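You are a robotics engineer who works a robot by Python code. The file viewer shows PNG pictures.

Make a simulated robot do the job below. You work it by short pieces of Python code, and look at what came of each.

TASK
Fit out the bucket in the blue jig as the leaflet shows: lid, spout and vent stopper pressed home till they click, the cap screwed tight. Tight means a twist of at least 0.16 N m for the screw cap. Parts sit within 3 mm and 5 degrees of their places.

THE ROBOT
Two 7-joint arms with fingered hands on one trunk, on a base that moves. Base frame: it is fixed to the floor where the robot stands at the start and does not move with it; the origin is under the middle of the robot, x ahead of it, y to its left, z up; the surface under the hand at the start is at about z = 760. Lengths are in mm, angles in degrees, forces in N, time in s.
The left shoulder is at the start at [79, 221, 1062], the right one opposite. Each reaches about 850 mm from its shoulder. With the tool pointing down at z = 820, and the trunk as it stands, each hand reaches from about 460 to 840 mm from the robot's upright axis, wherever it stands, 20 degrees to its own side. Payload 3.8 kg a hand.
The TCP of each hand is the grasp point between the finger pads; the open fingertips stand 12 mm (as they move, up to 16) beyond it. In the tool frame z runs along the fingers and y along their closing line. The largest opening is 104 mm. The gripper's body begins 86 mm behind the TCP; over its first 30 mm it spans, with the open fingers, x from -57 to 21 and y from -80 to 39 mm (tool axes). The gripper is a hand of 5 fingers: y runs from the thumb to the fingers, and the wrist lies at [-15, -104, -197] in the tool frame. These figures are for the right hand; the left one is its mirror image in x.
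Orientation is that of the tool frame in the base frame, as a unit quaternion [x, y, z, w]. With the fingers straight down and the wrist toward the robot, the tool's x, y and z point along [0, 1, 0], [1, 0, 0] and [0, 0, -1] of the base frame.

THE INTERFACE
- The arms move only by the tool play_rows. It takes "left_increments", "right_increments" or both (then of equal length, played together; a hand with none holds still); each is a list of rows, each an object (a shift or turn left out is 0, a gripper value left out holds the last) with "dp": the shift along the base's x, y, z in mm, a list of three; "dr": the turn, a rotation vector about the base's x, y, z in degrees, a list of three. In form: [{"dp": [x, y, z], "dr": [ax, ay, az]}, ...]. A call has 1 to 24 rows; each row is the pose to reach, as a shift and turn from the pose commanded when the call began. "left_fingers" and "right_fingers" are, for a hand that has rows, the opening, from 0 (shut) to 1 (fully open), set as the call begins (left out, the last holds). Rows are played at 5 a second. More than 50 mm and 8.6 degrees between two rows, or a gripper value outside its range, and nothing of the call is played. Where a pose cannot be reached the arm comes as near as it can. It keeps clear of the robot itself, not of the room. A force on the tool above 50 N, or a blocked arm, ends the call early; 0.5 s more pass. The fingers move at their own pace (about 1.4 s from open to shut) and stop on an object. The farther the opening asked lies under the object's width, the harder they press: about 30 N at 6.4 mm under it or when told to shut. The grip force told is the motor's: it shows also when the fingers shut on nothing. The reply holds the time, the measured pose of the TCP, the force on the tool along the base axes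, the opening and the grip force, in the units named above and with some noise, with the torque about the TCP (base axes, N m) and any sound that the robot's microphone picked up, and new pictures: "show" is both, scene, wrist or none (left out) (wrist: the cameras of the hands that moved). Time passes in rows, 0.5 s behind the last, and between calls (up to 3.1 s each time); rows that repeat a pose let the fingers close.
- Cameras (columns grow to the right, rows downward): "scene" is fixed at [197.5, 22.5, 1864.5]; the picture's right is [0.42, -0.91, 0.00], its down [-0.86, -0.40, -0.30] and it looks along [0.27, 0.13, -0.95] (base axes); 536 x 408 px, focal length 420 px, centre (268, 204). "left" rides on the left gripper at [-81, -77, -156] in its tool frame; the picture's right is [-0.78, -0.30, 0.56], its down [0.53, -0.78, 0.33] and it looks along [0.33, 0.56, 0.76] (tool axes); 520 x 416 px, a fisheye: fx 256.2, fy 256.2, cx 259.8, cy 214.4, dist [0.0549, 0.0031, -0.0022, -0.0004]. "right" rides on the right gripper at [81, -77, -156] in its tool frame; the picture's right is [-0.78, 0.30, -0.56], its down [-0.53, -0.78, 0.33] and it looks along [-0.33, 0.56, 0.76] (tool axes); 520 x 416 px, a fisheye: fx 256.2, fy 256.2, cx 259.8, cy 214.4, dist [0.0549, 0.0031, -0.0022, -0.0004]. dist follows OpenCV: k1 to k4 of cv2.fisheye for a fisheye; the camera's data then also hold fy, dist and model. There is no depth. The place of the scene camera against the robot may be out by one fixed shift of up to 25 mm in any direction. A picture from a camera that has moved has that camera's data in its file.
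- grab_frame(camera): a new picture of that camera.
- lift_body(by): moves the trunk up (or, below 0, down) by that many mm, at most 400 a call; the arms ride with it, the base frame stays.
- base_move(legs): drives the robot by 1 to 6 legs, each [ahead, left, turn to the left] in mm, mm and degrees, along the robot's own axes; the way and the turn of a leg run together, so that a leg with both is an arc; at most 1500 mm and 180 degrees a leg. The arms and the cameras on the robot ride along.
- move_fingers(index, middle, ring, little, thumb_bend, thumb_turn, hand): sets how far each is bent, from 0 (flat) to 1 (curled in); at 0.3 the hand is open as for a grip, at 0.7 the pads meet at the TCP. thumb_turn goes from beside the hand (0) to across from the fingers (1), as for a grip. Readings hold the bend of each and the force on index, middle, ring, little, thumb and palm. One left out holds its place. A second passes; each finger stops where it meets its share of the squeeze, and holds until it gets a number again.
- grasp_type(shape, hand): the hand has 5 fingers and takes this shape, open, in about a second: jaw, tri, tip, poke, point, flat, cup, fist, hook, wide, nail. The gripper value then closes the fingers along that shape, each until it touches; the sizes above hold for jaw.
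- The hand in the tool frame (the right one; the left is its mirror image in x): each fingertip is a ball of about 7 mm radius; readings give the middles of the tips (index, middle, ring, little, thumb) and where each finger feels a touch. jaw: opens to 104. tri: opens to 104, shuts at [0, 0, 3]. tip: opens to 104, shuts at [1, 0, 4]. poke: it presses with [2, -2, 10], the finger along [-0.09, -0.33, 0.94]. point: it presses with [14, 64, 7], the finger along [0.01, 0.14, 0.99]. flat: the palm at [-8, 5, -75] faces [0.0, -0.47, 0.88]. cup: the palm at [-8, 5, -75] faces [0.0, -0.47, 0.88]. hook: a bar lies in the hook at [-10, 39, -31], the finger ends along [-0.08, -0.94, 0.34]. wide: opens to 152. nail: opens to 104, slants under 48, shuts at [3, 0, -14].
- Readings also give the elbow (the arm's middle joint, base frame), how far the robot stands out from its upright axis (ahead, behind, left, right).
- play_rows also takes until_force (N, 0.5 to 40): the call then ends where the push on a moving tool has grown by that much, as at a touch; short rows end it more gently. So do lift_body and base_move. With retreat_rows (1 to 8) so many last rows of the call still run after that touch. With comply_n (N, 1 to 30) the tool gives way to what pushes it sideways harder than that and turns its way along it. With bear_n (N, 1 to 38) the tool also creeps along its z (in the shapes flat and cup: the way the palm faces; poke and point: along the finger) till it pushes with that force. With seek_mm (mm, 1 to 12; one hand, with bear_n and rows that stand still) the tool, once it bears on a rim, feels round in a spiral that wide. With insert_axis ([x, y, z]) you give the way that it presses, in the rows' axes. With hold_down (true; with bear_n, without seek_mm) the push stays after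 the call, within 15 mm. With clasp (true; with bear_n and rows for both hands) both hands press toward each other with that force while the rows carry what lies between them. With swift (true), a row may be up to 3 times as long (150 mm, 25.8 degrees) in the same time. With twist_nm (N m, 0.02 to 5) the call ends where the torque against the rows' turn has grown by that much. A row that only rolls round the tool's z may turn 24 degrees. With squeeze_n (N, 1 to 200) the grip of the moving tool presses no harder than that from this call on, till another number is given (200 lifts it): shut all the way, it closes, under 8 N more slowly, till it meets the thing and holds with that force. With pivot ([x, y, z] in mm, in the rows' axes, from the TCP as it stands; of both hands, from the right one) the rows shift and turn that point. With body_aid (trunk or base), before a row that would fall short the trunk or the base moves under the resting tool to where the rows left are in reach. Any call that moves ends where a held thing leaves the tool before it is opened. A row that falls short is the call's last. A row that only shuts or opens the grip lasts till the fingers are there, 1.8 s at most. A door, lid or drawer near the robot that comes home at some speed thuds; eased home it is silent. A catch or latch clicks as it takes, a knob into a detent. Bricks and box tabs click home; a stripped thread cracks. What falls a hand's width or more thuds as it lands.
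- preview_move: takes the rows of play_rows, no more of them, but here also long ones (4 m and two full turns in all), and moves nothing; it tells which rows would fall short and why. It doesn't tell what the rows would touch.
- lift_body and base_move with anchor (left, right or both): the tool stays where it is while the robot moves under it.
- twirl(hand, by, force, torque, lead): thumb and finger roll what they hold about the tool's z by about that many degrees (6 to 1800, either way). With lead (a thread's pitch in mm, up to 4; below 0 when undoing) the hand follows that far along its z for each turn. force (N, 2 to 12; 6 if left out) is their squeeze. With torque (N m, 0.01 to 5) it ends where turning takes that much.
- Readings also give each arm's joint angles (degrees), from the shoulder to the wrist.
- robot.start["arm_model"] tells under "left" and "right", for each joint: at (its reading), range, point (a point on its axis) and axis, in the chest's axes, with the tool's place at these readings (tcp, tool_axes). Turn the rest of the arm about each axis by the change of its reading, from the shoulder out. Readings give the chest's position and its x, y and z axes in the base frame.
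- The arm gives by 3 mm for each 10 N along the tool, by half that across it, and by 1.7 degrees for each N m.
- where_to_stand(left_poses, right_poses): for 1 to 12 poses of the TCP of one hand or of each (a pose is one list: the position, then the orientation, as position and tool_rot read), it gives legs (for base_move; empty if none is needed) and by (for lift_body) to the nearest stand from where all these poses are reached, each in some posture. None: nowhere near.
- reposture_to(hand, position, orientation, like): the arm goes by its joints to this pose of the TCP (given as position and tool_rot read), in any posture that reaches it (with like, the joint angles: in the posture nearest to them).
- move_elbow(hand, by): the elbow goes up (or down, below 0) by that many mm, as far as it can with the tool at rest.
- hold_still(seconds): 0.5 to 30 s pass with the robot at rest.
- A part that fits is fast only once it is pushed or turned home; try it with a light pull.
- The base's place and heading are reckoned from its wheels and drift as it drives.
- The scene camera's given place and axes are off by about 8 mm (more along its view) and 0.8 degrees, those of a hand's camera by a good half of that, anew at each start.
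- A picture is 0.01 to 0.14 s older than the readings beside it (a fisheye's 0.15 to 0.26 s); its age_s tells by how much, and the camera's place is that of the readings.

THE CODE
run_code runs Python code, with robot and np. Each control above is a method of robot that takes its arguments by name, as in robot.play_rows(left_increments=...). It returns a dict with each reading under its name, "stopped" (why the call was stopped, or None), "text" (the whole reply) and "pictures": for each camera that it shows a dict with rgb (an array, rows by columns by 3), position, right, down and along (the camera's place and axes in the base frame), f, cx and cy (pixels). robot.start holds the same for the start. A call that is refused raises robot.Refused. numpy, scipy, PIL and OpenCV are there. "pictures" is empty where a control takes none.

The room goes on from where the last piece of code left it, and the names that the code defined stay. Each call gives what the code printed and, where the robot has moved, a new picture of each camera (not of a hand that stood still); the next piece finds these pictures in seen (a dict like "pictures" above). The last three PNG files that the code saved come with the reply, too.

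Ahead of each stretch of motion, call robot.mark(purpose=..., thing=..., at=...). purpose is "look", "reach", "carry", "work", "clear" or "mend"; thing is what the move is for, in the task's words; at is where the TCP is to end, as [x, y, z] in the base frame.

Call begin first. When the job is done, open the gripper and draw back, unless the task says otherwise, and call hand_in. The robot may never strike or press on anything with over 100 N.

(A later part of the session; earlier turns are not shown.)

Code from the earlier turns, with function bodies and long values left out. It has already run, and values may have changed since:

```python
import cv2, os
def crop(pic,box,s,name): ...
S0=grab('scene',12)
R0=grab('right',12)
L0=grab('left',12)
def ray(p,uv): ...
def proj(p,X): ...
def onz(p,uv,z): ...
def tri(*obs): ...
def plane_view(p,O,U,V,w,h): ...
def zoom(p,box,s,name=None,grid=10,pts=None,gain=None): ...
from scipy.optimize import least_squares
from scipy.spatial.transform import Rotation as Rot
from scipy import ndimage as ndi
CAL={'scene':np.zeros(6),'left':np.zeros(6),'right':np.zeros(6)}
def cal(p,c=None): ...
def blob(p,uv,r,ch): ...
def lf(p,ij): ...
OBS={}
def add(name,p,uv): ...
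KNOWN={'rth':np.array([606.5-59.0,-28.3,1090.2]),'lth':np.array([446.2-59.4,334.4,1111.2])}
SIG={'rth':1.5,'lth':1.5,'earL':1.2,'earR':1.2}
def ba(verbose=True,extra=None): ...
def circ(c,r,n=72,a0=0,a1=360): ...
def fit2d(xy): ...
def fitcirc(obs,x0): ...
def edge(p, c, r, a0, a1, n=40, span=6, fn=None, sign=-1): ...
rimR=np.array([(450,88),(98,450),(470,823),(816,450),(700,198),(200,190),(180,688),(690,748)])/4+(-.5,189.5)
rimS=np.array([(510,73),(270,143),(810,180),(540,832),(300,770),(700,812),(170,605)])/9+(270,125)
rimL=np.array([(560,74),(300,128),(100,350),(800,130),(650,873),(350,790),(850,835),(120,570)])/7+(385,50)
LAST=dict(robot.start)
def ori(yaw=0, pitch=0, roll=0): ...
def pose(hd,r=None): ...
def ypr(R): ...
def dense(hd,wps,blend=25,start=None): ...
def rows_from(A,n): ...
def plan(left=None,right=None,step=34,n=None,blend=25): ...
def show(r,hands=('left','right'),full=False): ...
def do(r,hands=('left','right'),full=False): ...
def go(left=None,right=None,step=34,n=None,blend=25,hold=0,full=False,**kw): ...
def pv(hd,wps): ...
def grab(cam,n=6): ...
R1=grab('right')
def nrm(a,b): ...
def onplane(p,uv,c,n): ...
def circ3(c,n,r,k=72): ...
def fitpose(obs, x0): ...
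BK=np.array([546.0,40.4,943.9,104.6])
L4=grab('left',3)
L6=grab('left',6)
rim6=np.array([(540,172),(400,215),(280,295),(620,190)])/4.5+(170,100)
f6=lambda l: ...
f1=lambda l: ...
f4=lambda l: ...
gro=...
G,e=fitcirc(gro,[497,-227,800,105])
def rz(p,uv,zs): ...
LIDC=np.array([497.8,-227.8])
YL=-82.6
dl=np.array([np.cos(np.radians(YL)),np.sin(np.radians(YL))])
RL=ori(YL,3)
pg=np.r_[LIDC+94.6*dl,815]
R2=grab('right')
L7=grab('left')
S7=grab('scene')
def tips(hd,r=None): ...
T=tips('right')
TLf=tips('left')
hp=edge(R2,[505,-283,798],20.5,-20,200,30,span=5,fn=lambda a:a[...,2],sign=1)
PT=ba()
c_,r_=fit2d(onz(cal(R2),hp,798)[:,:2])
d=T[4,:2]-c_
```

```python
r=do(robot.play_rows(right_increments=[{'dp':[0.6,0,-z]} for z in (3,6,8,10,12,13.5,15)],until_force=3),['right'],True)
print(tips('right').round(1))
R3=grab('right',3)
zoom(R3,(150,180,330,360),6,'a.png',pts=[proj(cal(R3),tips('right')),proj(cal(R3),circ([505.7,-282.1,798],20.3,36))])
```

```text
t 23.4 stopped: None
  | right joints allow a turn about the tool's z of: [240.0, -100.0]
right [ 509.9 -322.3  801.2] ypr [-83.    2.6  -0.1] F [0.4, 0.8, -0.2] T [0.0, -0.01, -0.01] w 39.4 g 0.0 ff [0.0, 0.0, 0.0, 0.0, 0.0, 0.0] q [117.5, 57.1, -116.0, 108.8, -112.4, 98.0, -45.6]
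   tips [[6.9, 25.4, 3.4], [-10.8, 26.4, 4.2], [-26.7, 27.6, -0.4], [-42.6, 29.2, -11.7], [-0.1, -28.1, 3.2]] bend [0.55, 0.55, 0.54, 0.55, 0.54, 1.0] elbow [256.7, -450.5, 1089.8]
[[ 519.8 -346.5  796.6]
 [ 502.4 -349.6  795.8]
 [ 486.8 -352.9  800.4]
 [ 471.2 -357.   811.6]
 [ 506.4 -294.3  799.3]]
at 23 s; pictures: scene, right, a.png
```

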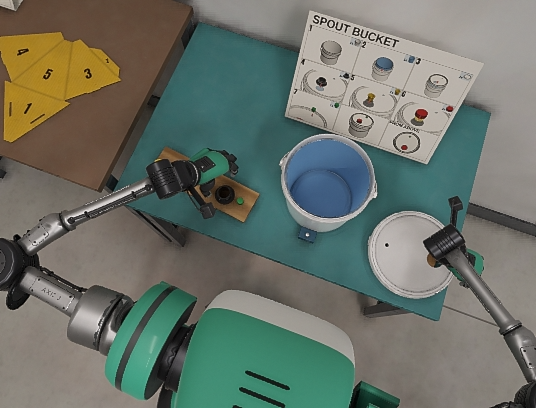

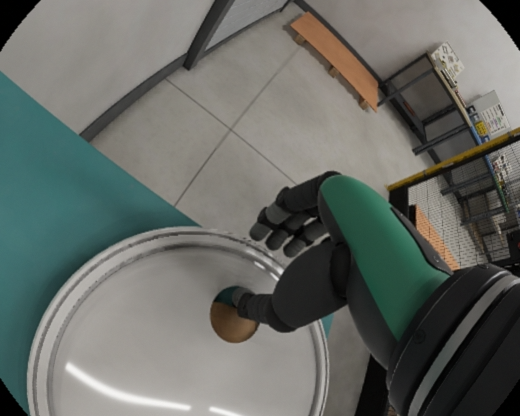

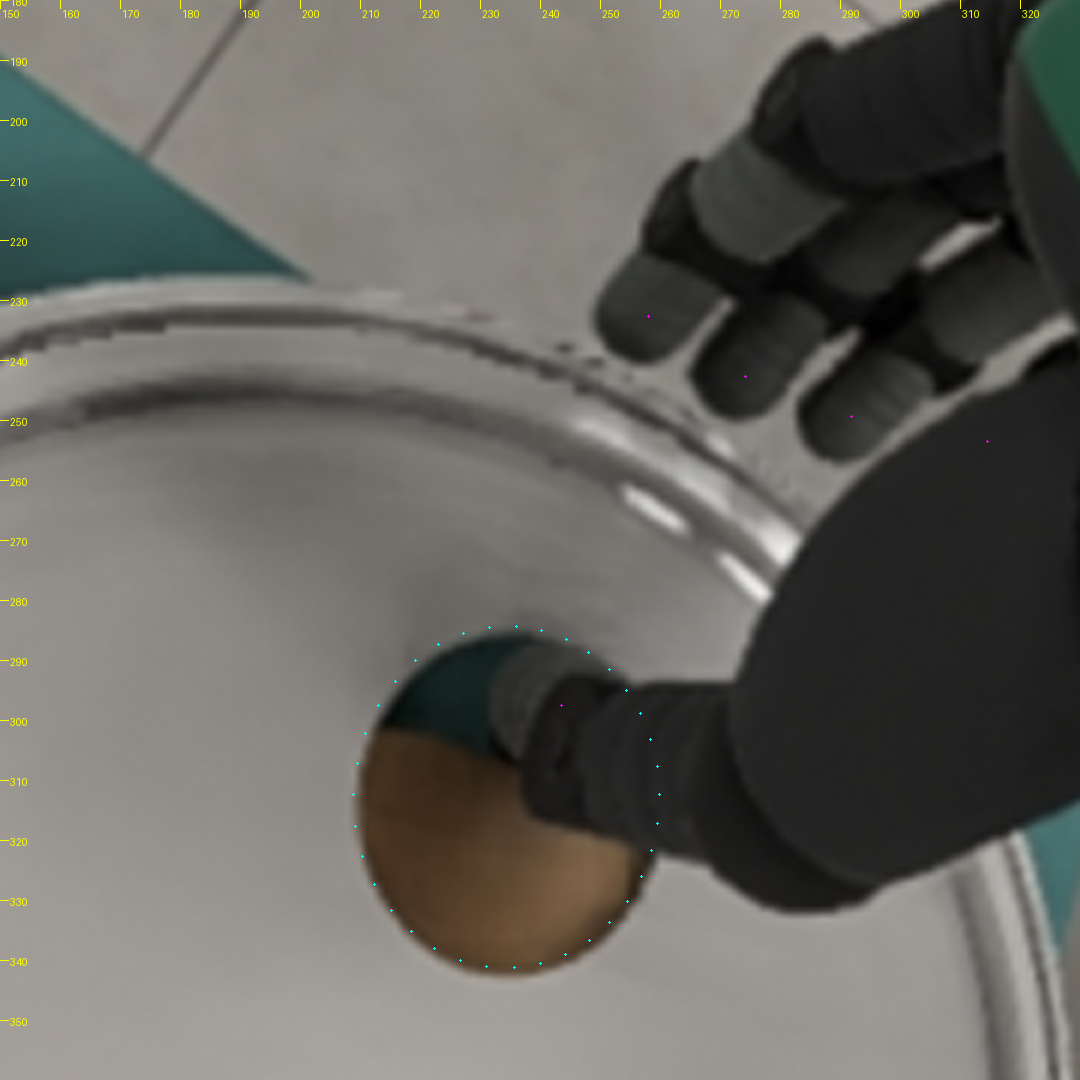

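```python
r=do(robot.play_rows(right_increments=[{'dp':[0,0,-z]} for z in (1.5,2.5)],until_force=3),['right'])
r=do(robot.play_rows(right_increments=[{'dp':[0,0,0]}]*5,right_fingers=0.0),['right'],True)
R4=grab('right',3)
robot.mark(purpose='carry',thing='lid',at=[510,-322,830])
r=do(robot.play_rows(right_increments=[{'dp':[0,0,z]} for z in (3,8,15,23,30)]),['right'],True)
R5=grab('right',4);S8=grab('scene',4)
zoom(R4,(0,200,350,416),3.4,'a.png',grid=20)
zoom(R5,(0,200,350,416),3.4,'b.png',grid=20)
```

```text
t 24.3 stopped: None
  | right joints allow a turn about the tool's z of: [240.0, -100.0]
right [ 512.2 -322.1  797.5] ypr [-83.    2.8  -0.1] F [0.6, -0.4, 1.5] T [0.06, 0.02, 0.02] w 39.2 g 0.0 ff [0.1, 0.0, 0.0, 0.1, 1.3, 0.0] q [117.3, 56.9, -116.1, 108.7, -112.6, 97.8, -45.4]
t 25.7 stopped: None
  | right joints allow a turn about the tool's z of: [240.0, -100.0]
right [ 512.1 -321.8  797. ] ypr [-82.9   2.5   0. ] F [-0.8, 0.1, 0.3] T [0.0, -0.01, 0.0] w 23.4 g 29.5 ff [16.3, 7.4, 4.3, 0.1, 29.0, 0.1] q [117.2, 56.8, -116.1, 108.7, -112.6, 97.8, -45.3]
   tips [[6.2, 22.1, 4.5], [-10.8, 21.3, 3.9], [-27.4, 15.6, 0.0], [-42.5, 17.6, -11.6], [1.8, -20.9, 3.4]] bend [0.58, 0.6, 0.64, 0.63, 0.59, 1.0] elbow [258.8, -451.4, 1088.8]
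t 27.1 stopped: None
  | right joints allow a turn about the tool's z of: [240.0, -100.0]
right [ 513.  -322.1  828. ] ypr [-82.9   3.   -0.2] F [0.8, 0.6, -0.7] T [-0.07, -0.05, -0.01] w 22.4 g 30.2 ff [15.9, 7.9, 5.0, 0.0, 29.9, 0.0] q [119.9, 57.8, -114.0, 109.2, -110.4, 100.7, -47.7]
   tips [[7.6, 22.0, 3.9], [-10.8, 21.3, 3.9], [-27.4, 17.2, -0.1], [-42.5, 17.6, -11.6], [0.7, -21.2, 2.9]] bend [0.58, 0.59, 0.63, 0.64, 0.59, 1.0] elbow [255.5, -455.9, 1100.9]
at 27 s; pictures: scene, right, a.png, b.png
```

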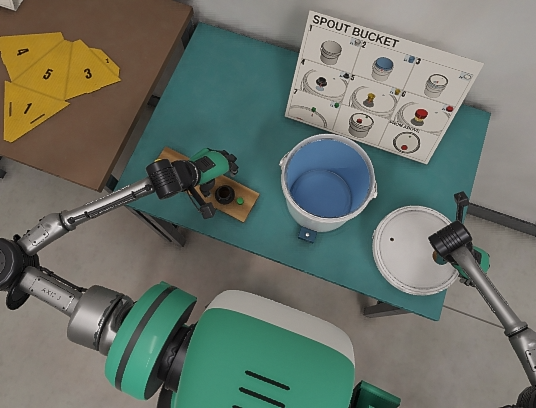

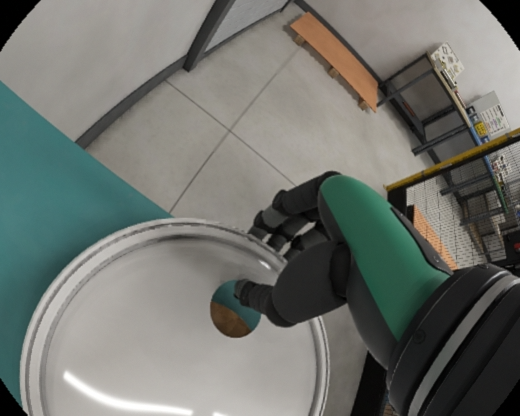

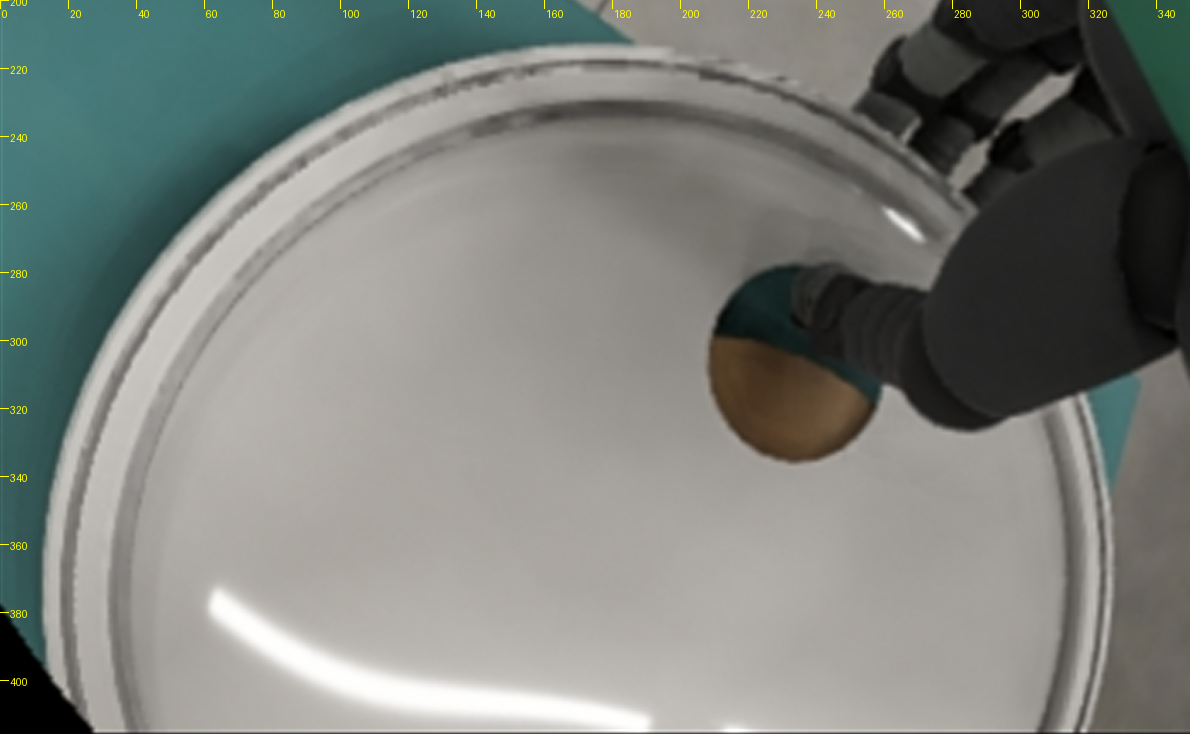

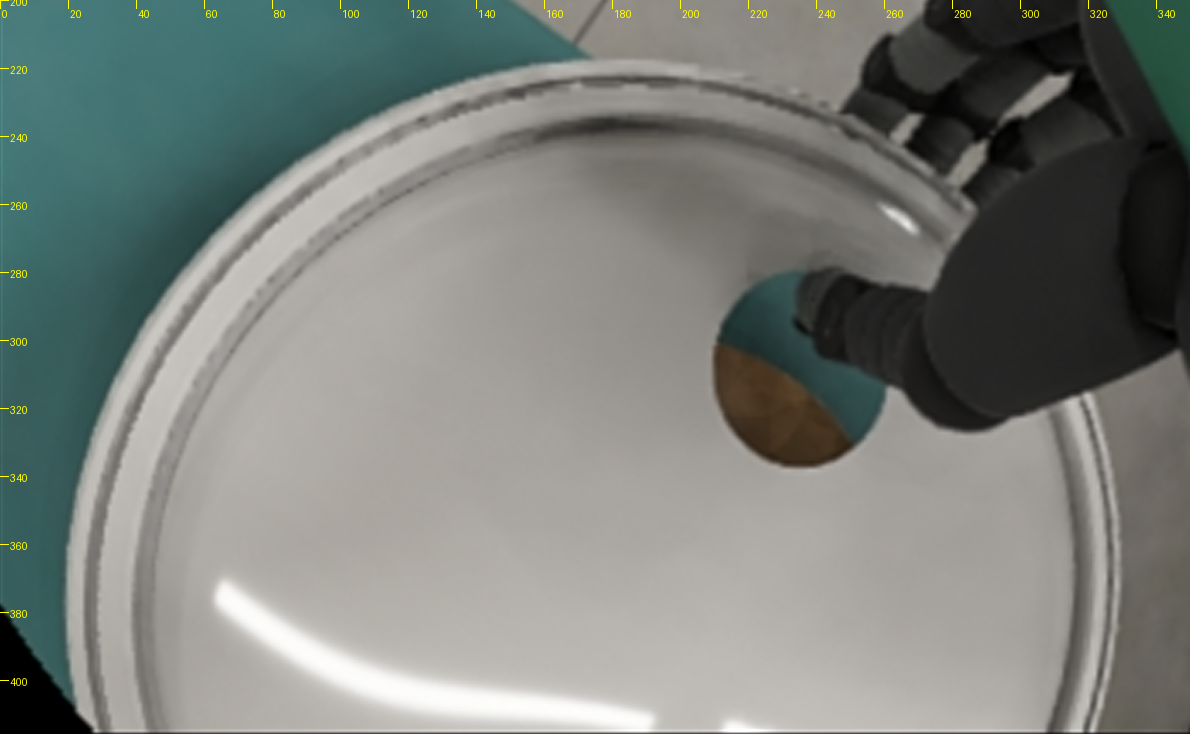

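```python
def feat(p,c,Rm,r,angs,span,kind,fn=None):
    # radial search in the plane of a posed circle; kind: 'valley', +1 (brighter outward), -1 (darker outward)
    q=cal(p);a=p['f32'];g=fn(a) if fn else a.mean(2);g=ndi.spline_filter(g)
    out=[]
    for ang in np.radians(angs):
        rr=np.arange(r-span,r+span,0.1)
        X=c+Rm.apply(np.c_[rr*np.cos(ang),rr*np.sin(ang),0*rr]);uv=proj(q,X)
        if uv[:,0].min()<2 or uv[:,1].min()<2 or uv[:,0].max()>a.shape[1]-4 or uv[:,1].max()>a.shape[0]-4: continue
        v=ndi.map_coordinates(g,[uv[:,1],uv[:,0]],order=3,prefilter=False)
        d=-ndi.gaussian_filter1d(v,3,mode='nearest') if kind=='valley' else kind*ndi.gaussian_filter1d(v,3,order=1,mode='nearest')
        i=d.argmax()
        if 3<i<len(rr)-4 and (v.max()>100 or fn): out.append(uv[i])
    return np.array(out).reshape(-1,2)
I3=Rot.identity()
obs=[]
for p,angs in [(R1,np.r_[-140:-100:4,-90:60:4,150:215:4]),(R2,np.r_[-80:40:4,170:225:4]),(R3,np.r_[-80:40:4,170:225:4]),(L6,np.r_[-100:150:6]),(L4,np.r_[-100:150:6])]:
    uv=feat(p,np.array([498,-227,803.5]),I3,104.7,angs,3.5,'valley');obs.append((p,uv))
    print(len(uv),fit2d(onz(cal(p),uv,803)[:,:2]))
print(fitcirc(obs,[498,-227,803,104.7]))
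print(fitcirc(obs[:3],[498,-227,803,104.7]))
for p in (R1,R2,R3):
    hp=feat(p,np.array([505.7,-282.1,797]),I3,20.3,np.r_[-30:170:8],4,1,fn=lambda a:a[...,2]);print(fit2d(onz(cal(p),hp,797)[:,:2]))
zoom(R5,(0,200,350,416),3.4,'a.png',grid=20)
zoom(S8,(362,195,472,305),10,'b.png')
```

```text
51 (array([ 498.31858705, -228.03172954]), np.float64(104.6681420536245))
35 (array([ 499.73850044, -227.88041317]), np.float64(104.38938782545334))
39 (array([ 497.75384294, -227.07285347]), np.float64(105.04683926793503))
41 (array([ 499.4331902 , -227.71995967]), np.float64(105.06817182440052))
38 (array([ 499.23565396, -227.26111797]), np.float64(104.96913123196818))
(array([ 498.654701  , -227.2173867 ,  803.74056396,  104.7709159 ]), np.float64(0.6070979484078848))
(array([ 498.69200179, -227.77164952,  803.82074001,  104.4126715 ]), np.float64(0.619771139357481))
(array([ 505.15181942, -282.36802692]), np.float64(20.285102977301726))
(array([ 506.1340988, -282.1239322]), np.float64(20.34299218367632))
(array([ 504.38013322, -281.75462142]), np.float64(20.461784843483446))
at 27 s; pictures: a.png, b.png
```

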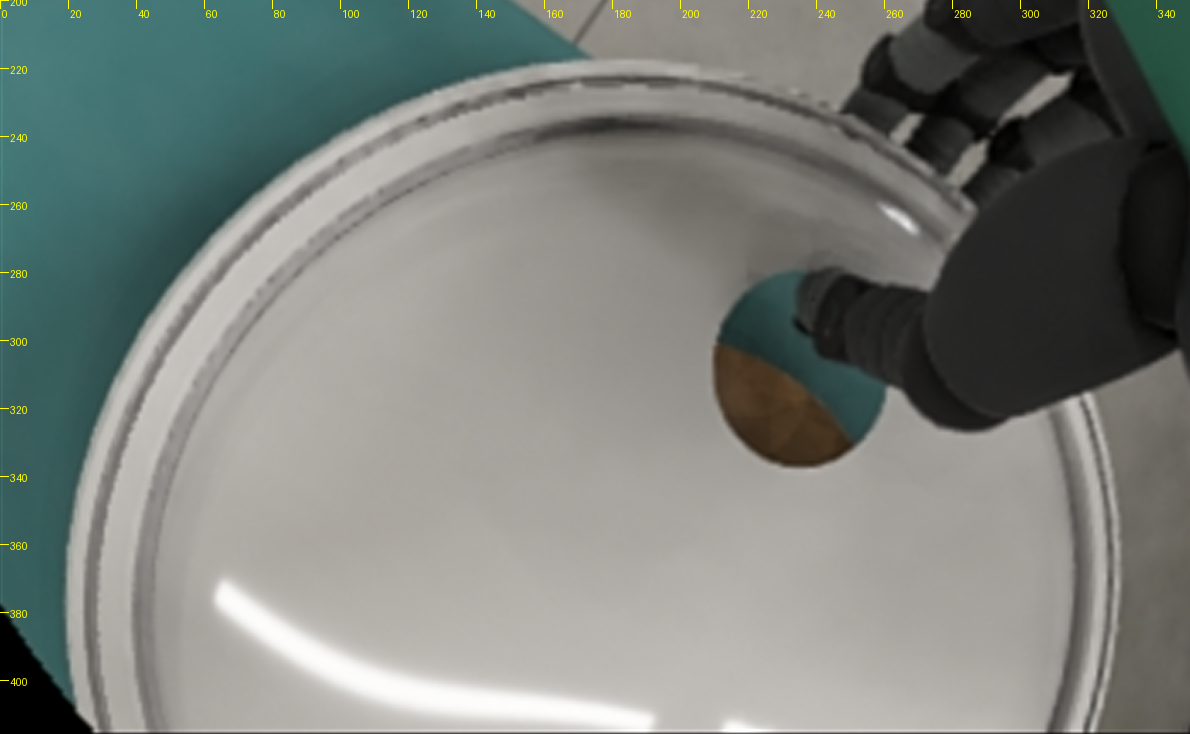

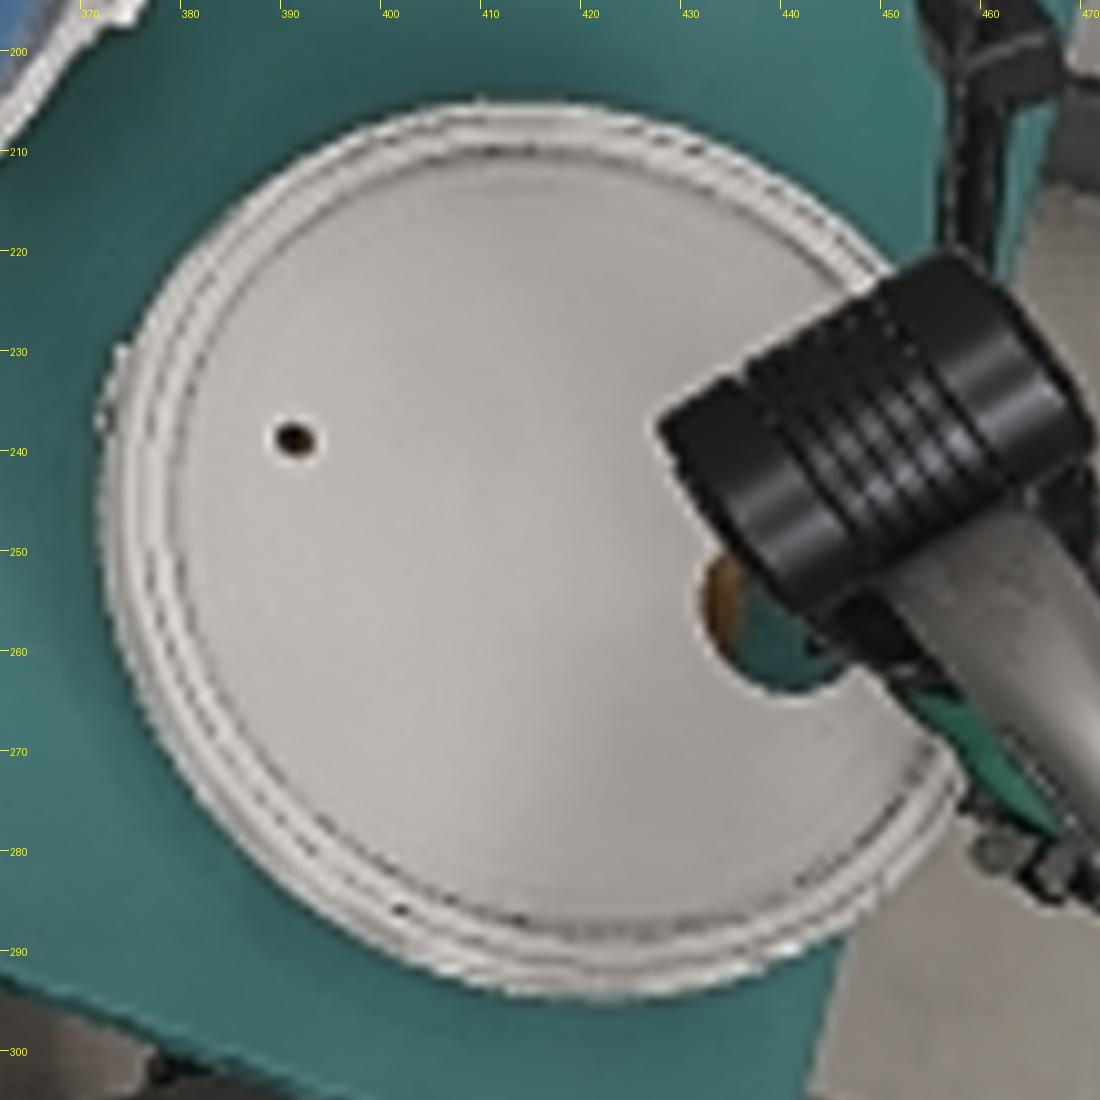

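```python
HOLE=np.array([54.9,0,-6.2]);VENT=np.array([-68.9,0,-5.0]);RG=104.7
def lidR(x): return Rot.from_euler('ZYX',x[3:6],degrees=True)
def fitlid(x0,views,vents=(),verbose=True,spans=(6,3.5,3),prior=None):
    x=np.array(x0,float)
    for span in spans:
        Rm=lidR(x);ob=[]
        for p,ga,ha in views:
            if len(ga): ob.append((p,feat(p,x[:3],Rm,RG,ga,min(span,4),'valley'),np.zeros(3),RG))
            if len(ha): ob.append((p,feat(p,x[:3]+Rm.apply(HOLE),Rm,20.3,ha,span,1,fn=lambda a:a[...,0]+a[...,2]),HOLE,20.3))
        ob=[(cal(p),uv,c,r) for p,uv,c,r in ob if len(uv)]
        def res(x):
            Rm=lidR(x);n=Rm.apply([0,0,1]);out=[]
            for q,uv,c,r in ob:
                cc=x[:3]+Rm.apply(c);out.append(np.linalg.norm(onplane(q,uv,cc,n)-cc,axis=1)-r)
            for p,uv in vents: out.append((proj(cal(p),x[:3]+Rm.apply(VENT))[0]-uv)*3)
            if prior is not None: out.append(prior(x))
            return np.concatenate(out)
        s=least_squares(res,x,loss='cauchy',f_scale=0.5);x=s.x
    if verbose: print('lid',x.round(2),'n',[len(o[1]) for o in ob],'mad',np.median(np.abs(s.fun)).round(2))
    return x
def lidpts(p,x):
    Rm=lidR(x);q=cal(p)
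    return [proj(q,x[:3]+Rm.apply(circ([0,0,0],RG))),proj(q,x[:3]+Rm.apply(circ(HOLE,20.3,24))),proj(q,x[:3]+Rm.apply(VENT)),proj(q,x[:3]+Rm.apply(circ([0,0,-18.5],110)))]
GA=np.r_[14:120:4,-110:-55:4];HA=np.r_[45:260:8]
print('check R3');fitlid([498.5,-227.5,803.5,-83,0,0],[(R3,GA,HA)])
x5=fitlid([505,-231,833,-86,0,0],[(R5,GA,HA)],spans=(6,4,4,3))
x5b=fitlid(x5,[(R5,GA,HA),(S8,np.r_[80:250:6],[])],[(S8,blob(S8,(391.4,238.9),4,'k'))])
zoom(R5,(0,200,350,416),3.4,'a.png',grid=20,pts=lidpts(R5,x5))
zoom(S8,(362,195,472,305),10,'b.png',pts=lidpts(S8,x5))
e=PT['earL']-PT['earR'];print('bucket heading',np.degrees(np.arctan2(e[1],e[0]))-90, 'bolts',[np.degrees(np.arctan2(*(PT[k][:2]-BK[:2])[::-1])) for k in ('bolt','bolt2')])
print('bucket',fitcirc([(R0,rimR),(S0,rimS),(L0,rimL),(L6,rim6)],[545,40,950,100]))
```

```text
check R3
lid [ 4.9748e+02 -2.2698e+02  8.0494e+02 -8.2040e+01  1.2000e-01  1.0900e+00] n [35, 27] mad 0.1
lid [ 5.0391e+02 -2.2772e+02  8.3598e+02 -8.4360e+01  1.0700e+00  4.5000e-01] n [35, 27] mad 0.11
lid [ 5.0427e+02 -2.2828e+02  8.3541e+02 -8.5160e+01  1.8900e+00 -2.4000e-01] n [35, 27, 27] mad 0.27
bucket heading 4.045192428052005 bolts [np.float64(-176.8464210872012), np.float64(64.7657495967523)]
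bucket (array([545.56331566,  41.13888574, 943.29062074, 103.9726299 ]), np.float64(1.7286321541821505))
at 27 s; pictures: a.png, b.png
```

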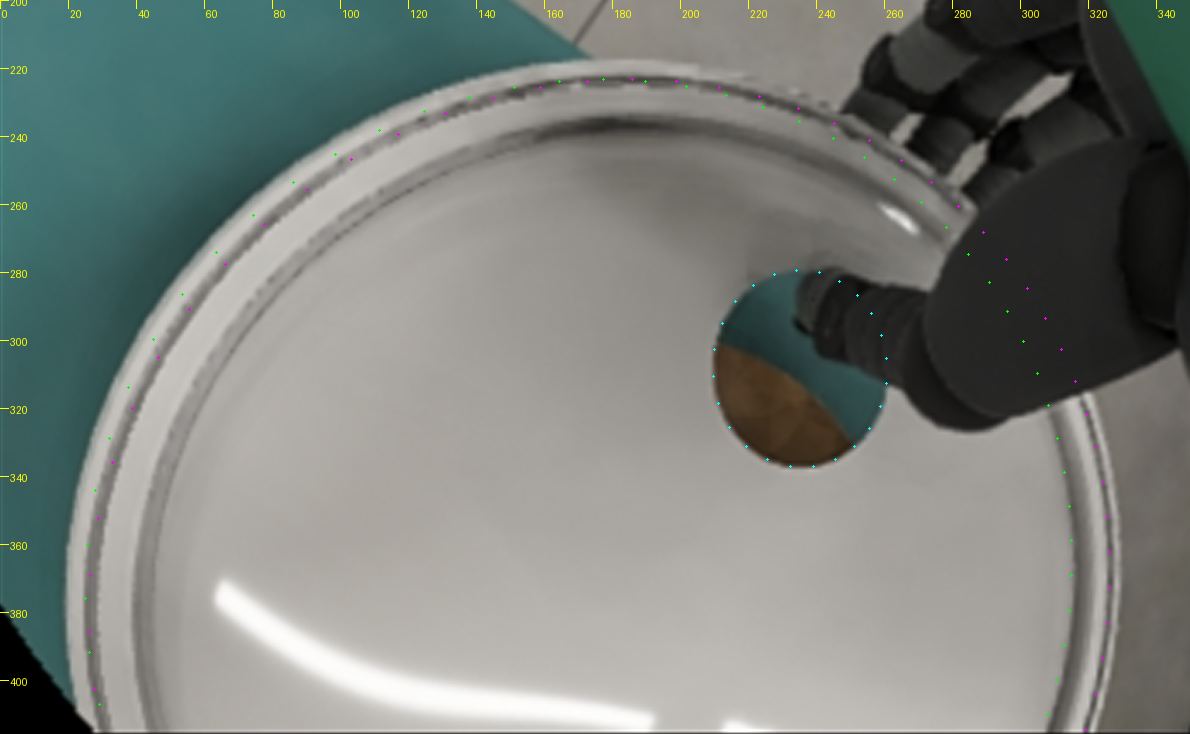

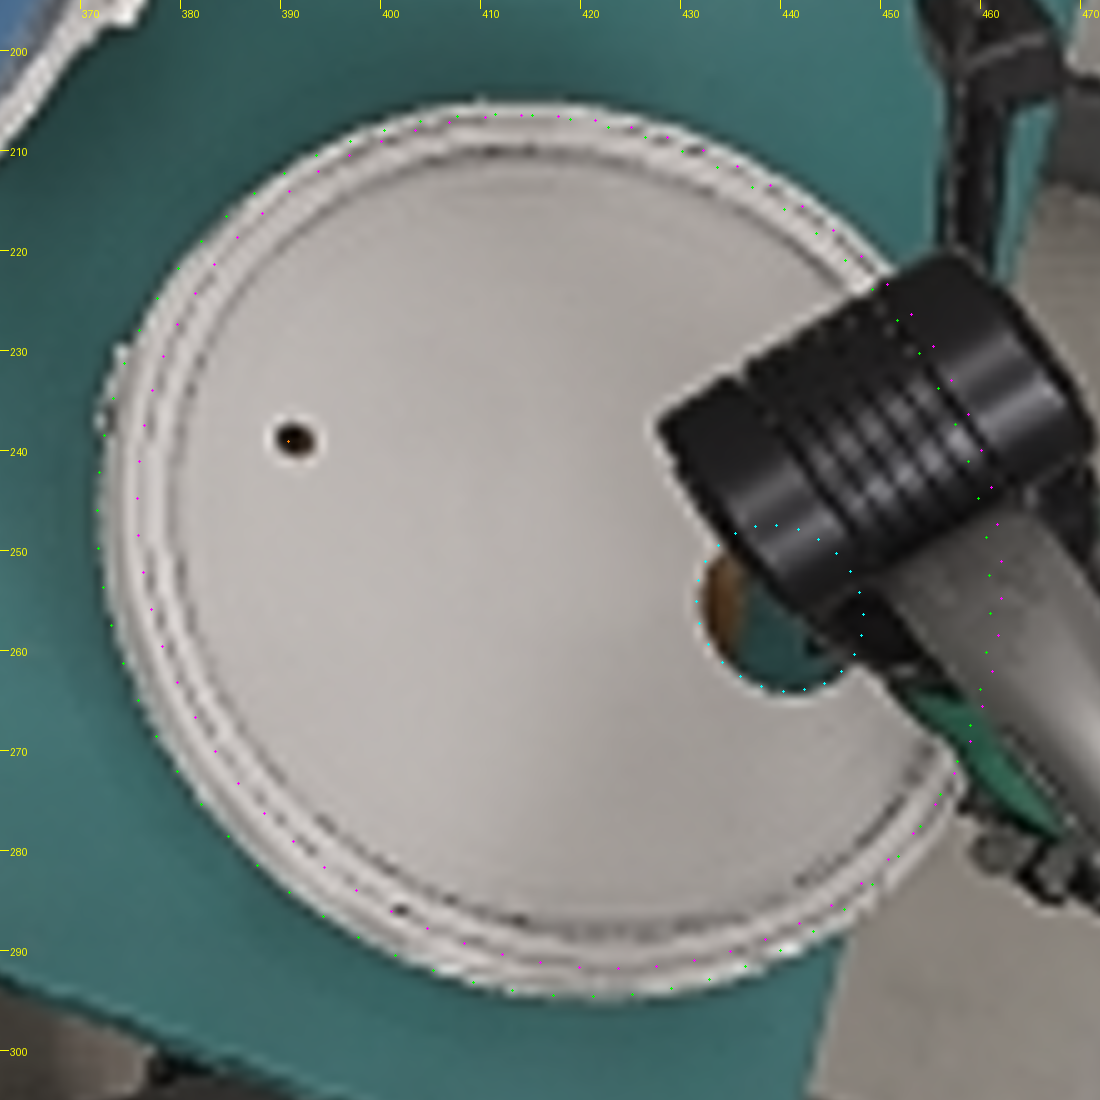

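```python
np.set_printoptions(suppress=True,precision=2,linewidth=160)
xl=np.array([504.1,-228,835.3,-85.0,1.2,-0.3])
p,R=pose('right');LIDp=R.inv().apply(xl[:3]-p);LIDR=R.inv()*lidR(xl)
def lid_tcp(c,yaw,pitch=0,roll=0):
    Rt=Rot.from_euler('ZYX',[yaw,pitch,roll],degrees=True)*LIDR.inv();return (np.array(c,float)-Rt.apply(LIDp),Rt)
wps=[lid_tcp([506,-226,920],-80),lid_tcp([510,-205,1000],-68),lid_tcp([528,-85,1003],-33),lid_tcp([545.8,40.8,998],4),lid_tcp([545.8,40.8,973],4)]
pv('right',wps)
robot.mark(purpose='carry',thing='lid',at=lid_tcp([545.8,40.8,955],4)[0].round().tolist())
r=go(right=wps,blend=25,step=30,full=True)
R6=grab('right');L8=grab('left');S9=grab('scene')
p,R=pose('right');x0=np.r_[p+R.apply(LIDp),(R*LIDR).as_euler('ZYX',degrees=True)];print(x0)
x6=fitlid(x0,[(R6,GA,HA)])
zoom(R6,(0,170,380,416),3.2,'a.png',grid=20,pts=lidpts(R6,x6))
zoom(S9,(270,115,395,245),9,'b.png',pts=lidpts(S9,x6))
zoom(L8,(200,0,460,150),4.6,'c.png',pts=lidpts(L8,x6)+[proj(cal(L8),circ([545.8,40.8,944],104.5))])
```

```text
every row is in reach
right fingertips at the last pose, as now bent (base frame): [[659.0, 58.0, 963.0], [660.0, 39.0, 963.0], [658.0, 23.0, 967.0], [661.0, 7.0, 979.0], [617.0, 47.0, 965.0]]
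t 32.4 stopped: None
  | right joints allow a turn about the tool's z of: [60.0, -40.0]
right [638.2  48.2 965.7] ypr [6.1 1.4 0.2] F [0.1, 0.2, 0.2] T [0.0, -0.09, -0.05] w 22.8 g 29.7 ff [16.0, 8.4, 5.5, 0.0, 28.6, 0.1] q [121.5, 11.8, -96.4, 73.8, -102.9, 72.3, -120.5]
   tips [[4.6, 21.4, 4.1], [-11.3, 20.1, 3.0], [-26.8, 15.5, 0.2], [-42.5, 17.6, -11.6], [0.2, -21.6, 3.6]] bend [0.59, 0.6, 0.64, 0.64, 0.59, 1.0] elbow [357.3, -250.8, 1147.9]
[543.79  40.96 970.33   3.96  -0.41   0.07]
lid [542.87  41.38 971.25   3.68  -1.2   -0.4 ] n [35, 27] mad 0.1
at 32 s; pictures: scene, right, a.png, b.png, c.png
```

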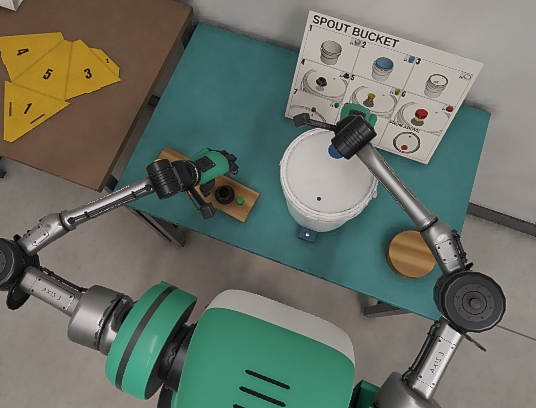

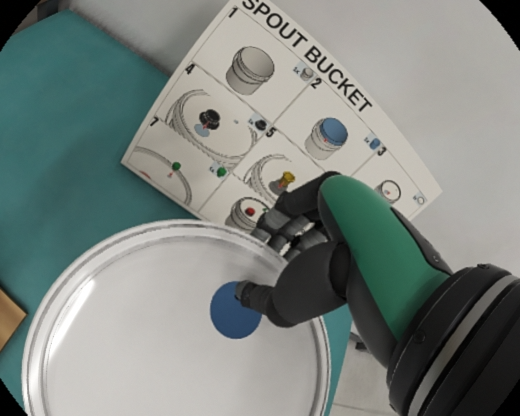

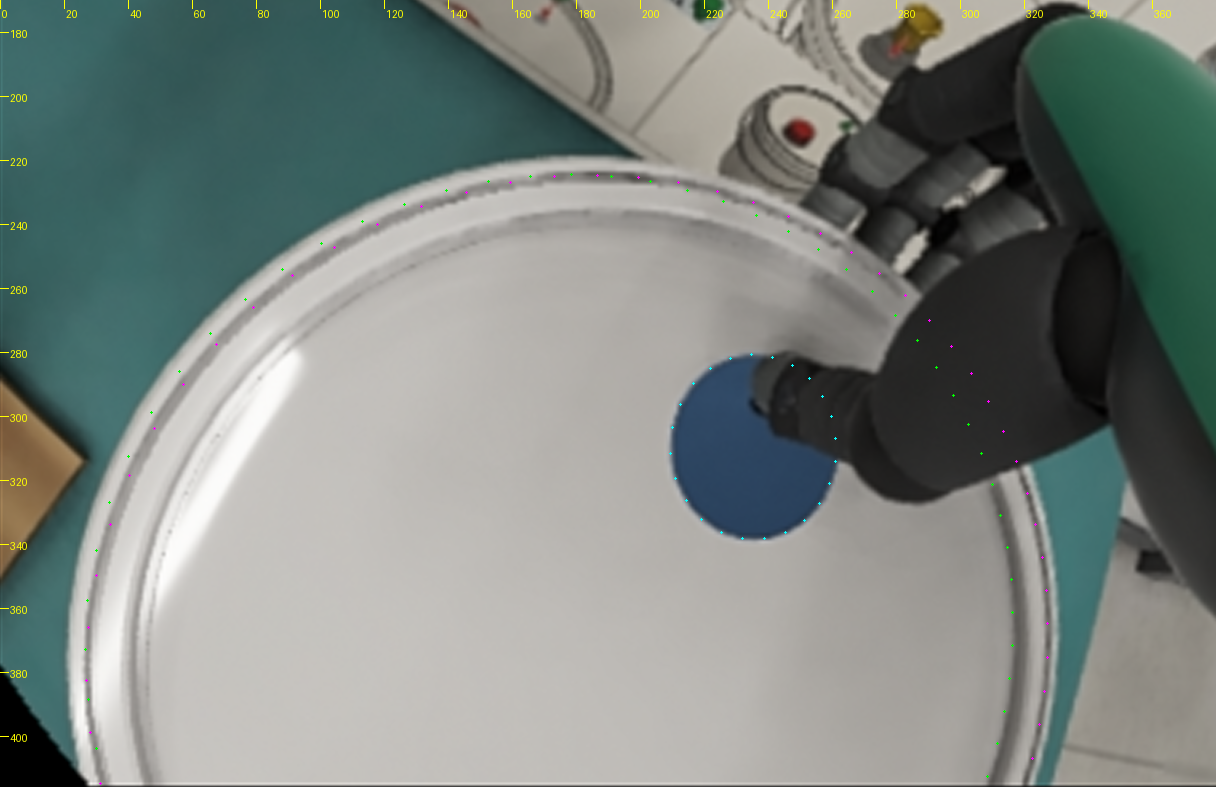

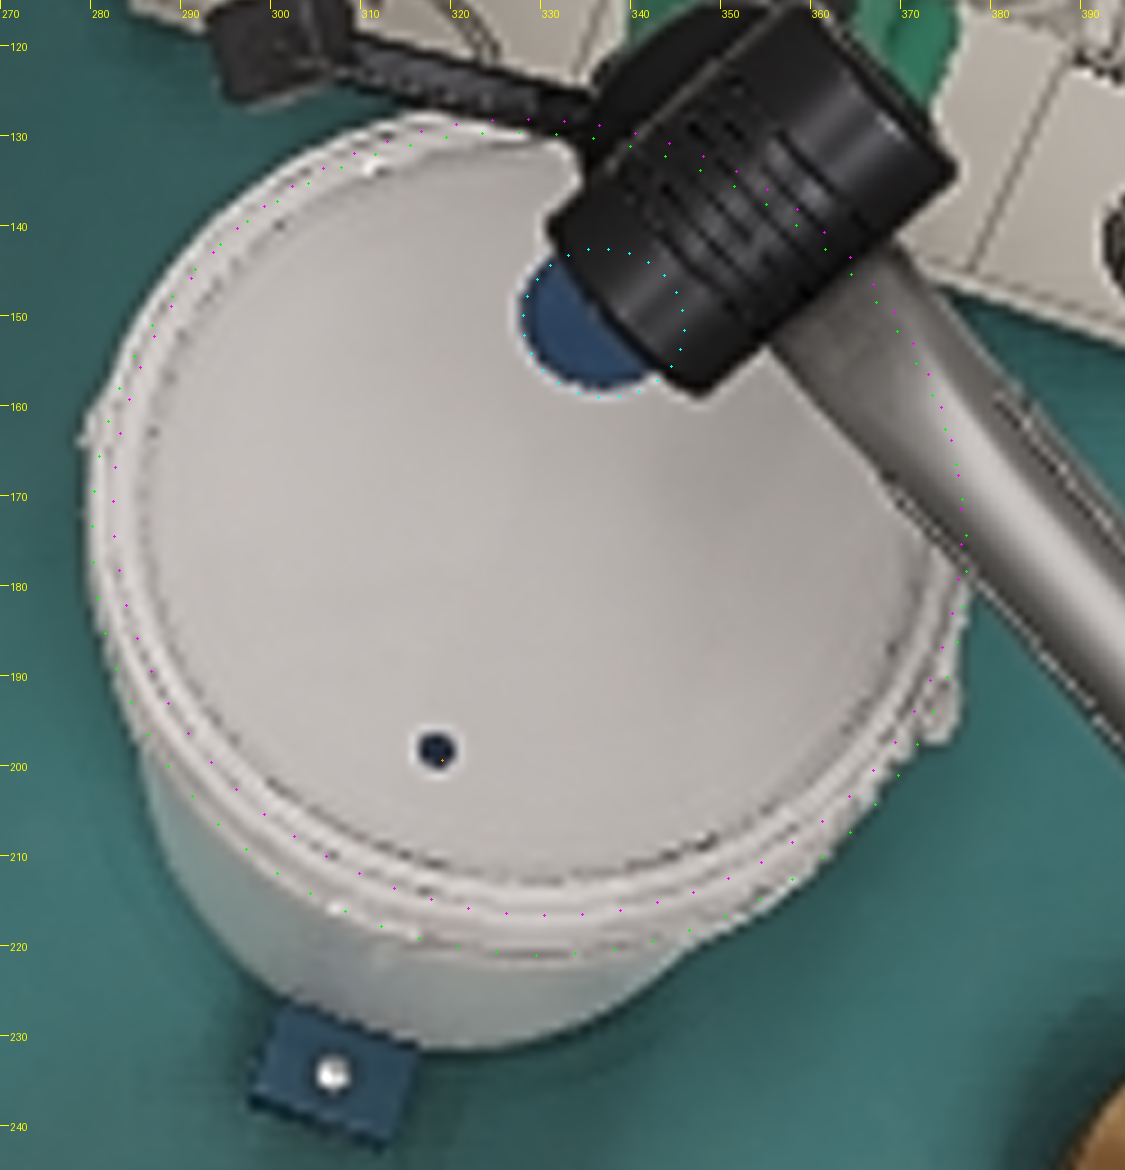

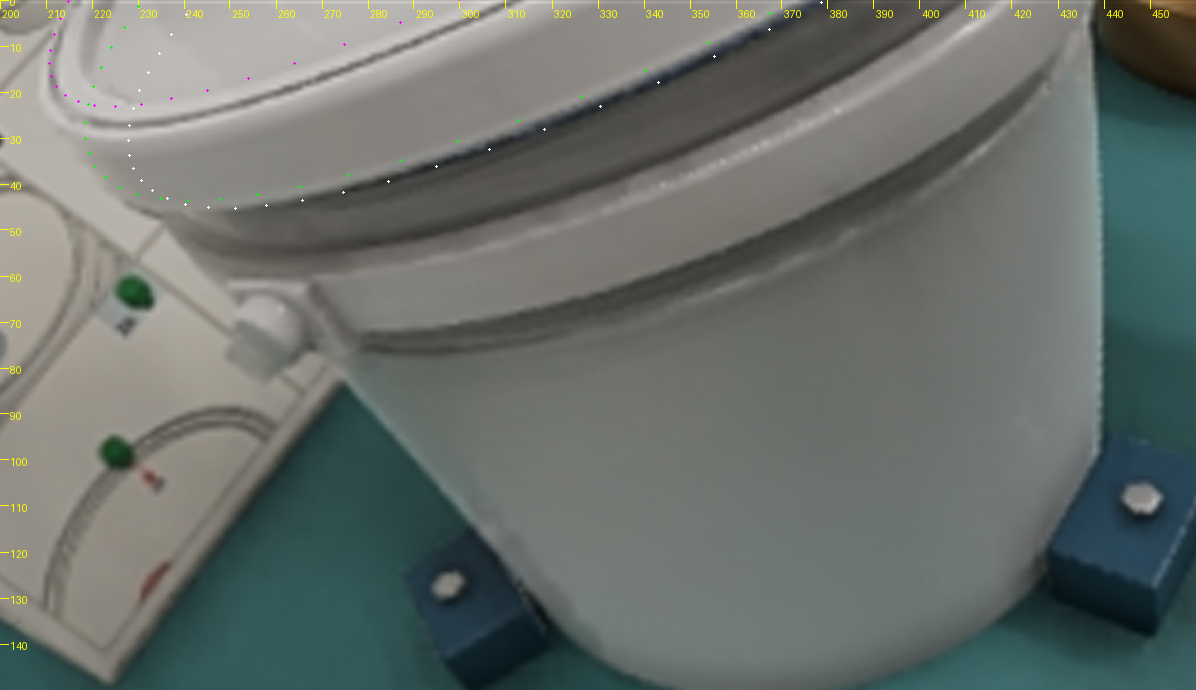

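```python
from scipy.sparse import lil_matrix
TOOLPTS={'ri','rm','rr','rt','li','lm','lr','lt'}
def cal(p,c=None,dx=None):
    c=CAL[p['cam']] if c is None else c
    dx=p.get('dx',np.zeros(6)) if dx is None else dx
    q={k:v for k,v in p.items()};M=np.array([p['right'],p['down'],p['along']]).T
    u,s,vt=np.linalg.svd(M);M=u@vt
    q['position']=p['position']+M@c[:3]+dx[:3]
    M2=Rot.from_rotvec(np.radians(dx[3:])).as_matrix()@M@Rot.from_rotvec(np.radians(c[3:])).as_matrix()
    q['right'],q['down'],q['along']=M2.T
    return q
def ba(verbose=False):
    names=[n for n in OBS if n not in KNOWN and len(OBS[n])>1]
    frames=[];
    for n in OBS:
        for p,uv in OBS[n]:
            if p['cam']!='scene' and not any(p is f for f in frames): frames.append(p)
    fi={id(f):i for i,f in enumerate(frames)};nf=len(frames)
    X0=[tri(*[(cal(p),uv) for p,uv in OBS[n]])[0] for n in names]
    x0=np.r_[CAL['scene'],CAL['left'],CAL['right'],np.ravel([f.get('dx',np.zeros(6)) for f in frames]),np.ravel(X0)]
    allp=names+list(KNOWN);groups={}
    for j,n in enumerate(allp):
        for p,uv in OBS.get(n,[]):
            g=groups.setdefault((id(p),n in TOOLPTS),[p,[],[],[]]);g[1].append(j);g[2].append(uv);g[3].append(SIG.get(n,0.3))
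    KX=np.array([KNOWN[n] for n in KNOWN])
    def res(x):
        C={'scene':x[:6],'left':x[6:12],'right':x[12:18]};D=x[18:18+6*nf].reshape(-1,6)
        Xs=np.r_[x[18+6*nf:].reshape(-1,3),KX]
        r=[x[:3]/15,x[3:6]/0.6,x[6:9]/3,x[9:12]/0.4,x[12:15]/3,x[15:18]/0.4,(D/[0.8,0.8,0.8,0.15,0.15,0.15]).ravel()]
        for (i,tool),(p,js,uvs,sg) in groups.items():
            dx=np.zeros(6) if (tool or i not in fi) else D[fi[i]]
            r.append(((proj(cal(p,C[p['cam']],dx),Xs[js])-uvs)/np.array(sg)[:,None]).ravel())
        return np.concatenate(r)
    s=least_squares(res,x0,loss='soft_l1',f_scale=2,max_nfev=25)
    CAL.update({'scene':s.x[:6],'left':s.x[6:12],'right':s.x[12:18]})
    for f,d in zip(frames,s.x[18:18+6*nf].reshape(-1,6)): f['dx']=d
    P_=dict(zip(names,s.x[18+6*nf:].reshape(-1,3)))
    print('rms',np.std(s.fun).round(2),{k:v.round(2) for k,v in CAL.items()})
    if verbose:
        for n,X in P_.items(): print(n,X.round(1),[(proj(cal(p),X)[0]-uv).round(1).tolist() for p,uv in OBS[n]])
        print(np.array([f['dx'] for f in frames]).round(2))
    return P_
def addblob(n,p,ch,rad):
    uv=proj(cal(p),PT[n])[0];uv=blob(p,uv,rad,ch);uv=blob(p,uv,rad,ch);add(n,p,uv)
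for n,ch,rad in [('g7','g',7),('g7i','g',7),('rfin','r',6),('y5','y',11),('b2','b',22)]: addblob(n,R6,ch,rad)
add('bFR',R6,(88/3.2,170+461/3.2));add('BL',R6,(120.3,160.8));add('TR',R6,(442.2,189.8))
for n,ch,rad in [('g7','g',6),('g7i','g',6),('bolt','w',7),('bolt2','w',6)]: addblob(n,L8,ch,rad)
add('BL',L8,(200+111/4.6,683/4.6))
sh,_=cv2.phaseCorrelate(L7['f32'][190:290,300:400,0].astype(np.float64),L8['f32'][190:290,300:400,0].astype(np.float64));print(sh)
add('green',L8,np.array((335.5,245))+blob(L8,(336,245),13,'g')-blob(L7,(336,245),13,'g'))
PT=ba(True)
```

```text
(0.05305909096173167, -0.47001628540889584)
rms 0.51 {'scene': array([-0.3 , 22.12,  7.22, -0.75, -0.5 ,  0.44]), 'left': array([4.61, 0.51, 3.  , 0.13, 0.1 , 0.27]), 'right': array([ 0.03, -0.85, -2.34, -0.14,  0.16,  0.13])}
g7 [761.7 156.4 809.8] [[-0.1, 0.1], [0.0, 0.1], [0.0, -0.1], [0.0, 0.1], [0.0, 0.0], [-0.1, -0.1], [-0.1, -0.0], [0.1, -0.1], [0.2, -0.0]]
g7i [782.9 100.7 839.4] [[-0.0, 0.1], [-0.0, 0.0], [-0.0, 0.0], [0.1, -0.1], [0.1, 0.1], [-0.0, -0.1], [-0.0, -0.0], [-0.1, -0.1], [0.1, -0.1]]
y5i [835.9 -30.1 915.8] [[-0.1, -0.0], [-0.0, 0.0], [-0.1, -0.0], [0.1, -0.1]]
b2 [860.9  28.3 964.6] [[0.0, 0.2], [0.2, -0.1], [0.0, -0.1], [-0.1, -0.2]]
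rfin [776.1  28.6 820.3] [[-0.0, 0.1], [0.0, 0.0], [-0.0, -0.1], [-0.0, -0.1], [0.0, 0.1], [0.0, 0.0], [0.0, -0.1]]
gtop [ 785.9 -110.9  821.2] [[0.0, 0.1], [-0.0, 0.0], [-0.0, -0.0]]
y5 [813.5  25.6 886.5] [[-0.0, 0.1], [0.1, -0.2], [-0.1, -0.1], [0.1, 0.2], [0.1, -0.1]]
TL [ 880.1  239.2 1025.2] [[-0.0, -0.2], [0.3, 0.2], [-0.1, 0.2]]
TR [ 909.  -178.2 1024.2] [[0.1, -0.1], [-0.1, -0.1], [0.0, -0.0], [-0.1, 0.2]]
BL [731.8 230.2 763.3] [[0.3, -0.1], [-0.1, 0.0], [-0.4, 0.1], [0.1, -0.0], [0.0, 1.3], [-0.6, 0.1]]
bFR [487.9 193.8 769.2] [[0.4, 0.1], [-0.0, 0.0], [-0.1, -0.2], [0.2, -0.1], [-0.2, -0.2]]
bNR [397.3 199.5 770.3] [[0.0, -0.3], [0.1, -0.2], [0.1, 0.2]]
green [444.2 232.1 783.9] [[-0.0, 0.1], [-0.0, 0.2], [0.1, -0.5], [0.1, 0.1], [-0.4, 0.3], [0.2, 0.1]]
red [450.9 403.3 789.4] [[0.3, 0.1], [-0.1, 0.0], [-0.1, 0.1]]
yel [438.1 465.1 809.4] [[0.0, 0.0], [-0.0, 0.0]]
spout [443.3 276.8 797.2] [[-0.3, 0.2], [-0.1, -0.1], [0.0, -0.1]]
bolt [433.1  33.4 786. ] [[-0.1, 0.2], [-0.0, 0.2], [0.0, -0.2], [0.0, 0.1], [-0.1, -0.0], [-0.0, -0.1]]
vent [ 489.4 -160.5  797.8] [[0.0, 0.1], [-0.0, -0.0], [0.0, 0.0], [-0.1, -0.0]]
hole [ 505.1 -283.2  796.2] [[-0.1, 0.2], [0.3, 0.0], [-0.0, -0.0], [0.0, 0.1], [-0.2, 0.2], [0.1, -0.0]]
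earL [536.  155.9 923.9] [[0.2, -0.0], [-0.1, 0.0], [-0.0, 0.1]]
earR [551.9 -75.8 921.8] [[-0.1, 0.0], [0.0, -0.0]]
bolt2 [593.9 141.9 786. ] [[0.1, -0.1], [-0.1, 0.0], [-0.1, -0.1], [0.1, 0.1], [-0.1, 0.0], [0.1, 0.1]]
bFL [505.2 496.5 766.2] [[-0.2, 0.1], [0.4, -0.1]]
BR [ 761.3 -189.9  761.4] [[-0.0, 0.1], [0.1, -0.4], [-0.3, -0.2]]
[[ 0.27  0.15  0.4  -0.   -0.09  0.01]
 [ 0.18  0.21 -0.76  0.01 -0.01  0.05]
 [-0.01  0.45  0.93  0.1  -0.01 -0.03]
 [ 0.31 -0.26 -0.48  0.01  0.04  0.01]
 [-0.54 -0.45  0.47 -0.11 -0.   -0.09]
 [-0.17 -0.34  0.22 -0.1  -0.07  0.05]
 [ 0.35  0.99 -0.09  0.07  0.01  0.03]
 [-0.07  0.09  0.2   0.07 -0.02  0.05]
 [ 0.05 -0.02 -0.66 -0.02  0.07 -0.07]
 [ 0.15 -0.23 -0.46  0.03  0.05 -0.04]
 [ 0.15 -0.2  -0.   -0.03 -0.02  0.01]
 [-0.53 -0.34  0.29 -0.04  0.07  0.  ]]
at 32 s; pictures: none, as the robot has not moved
```

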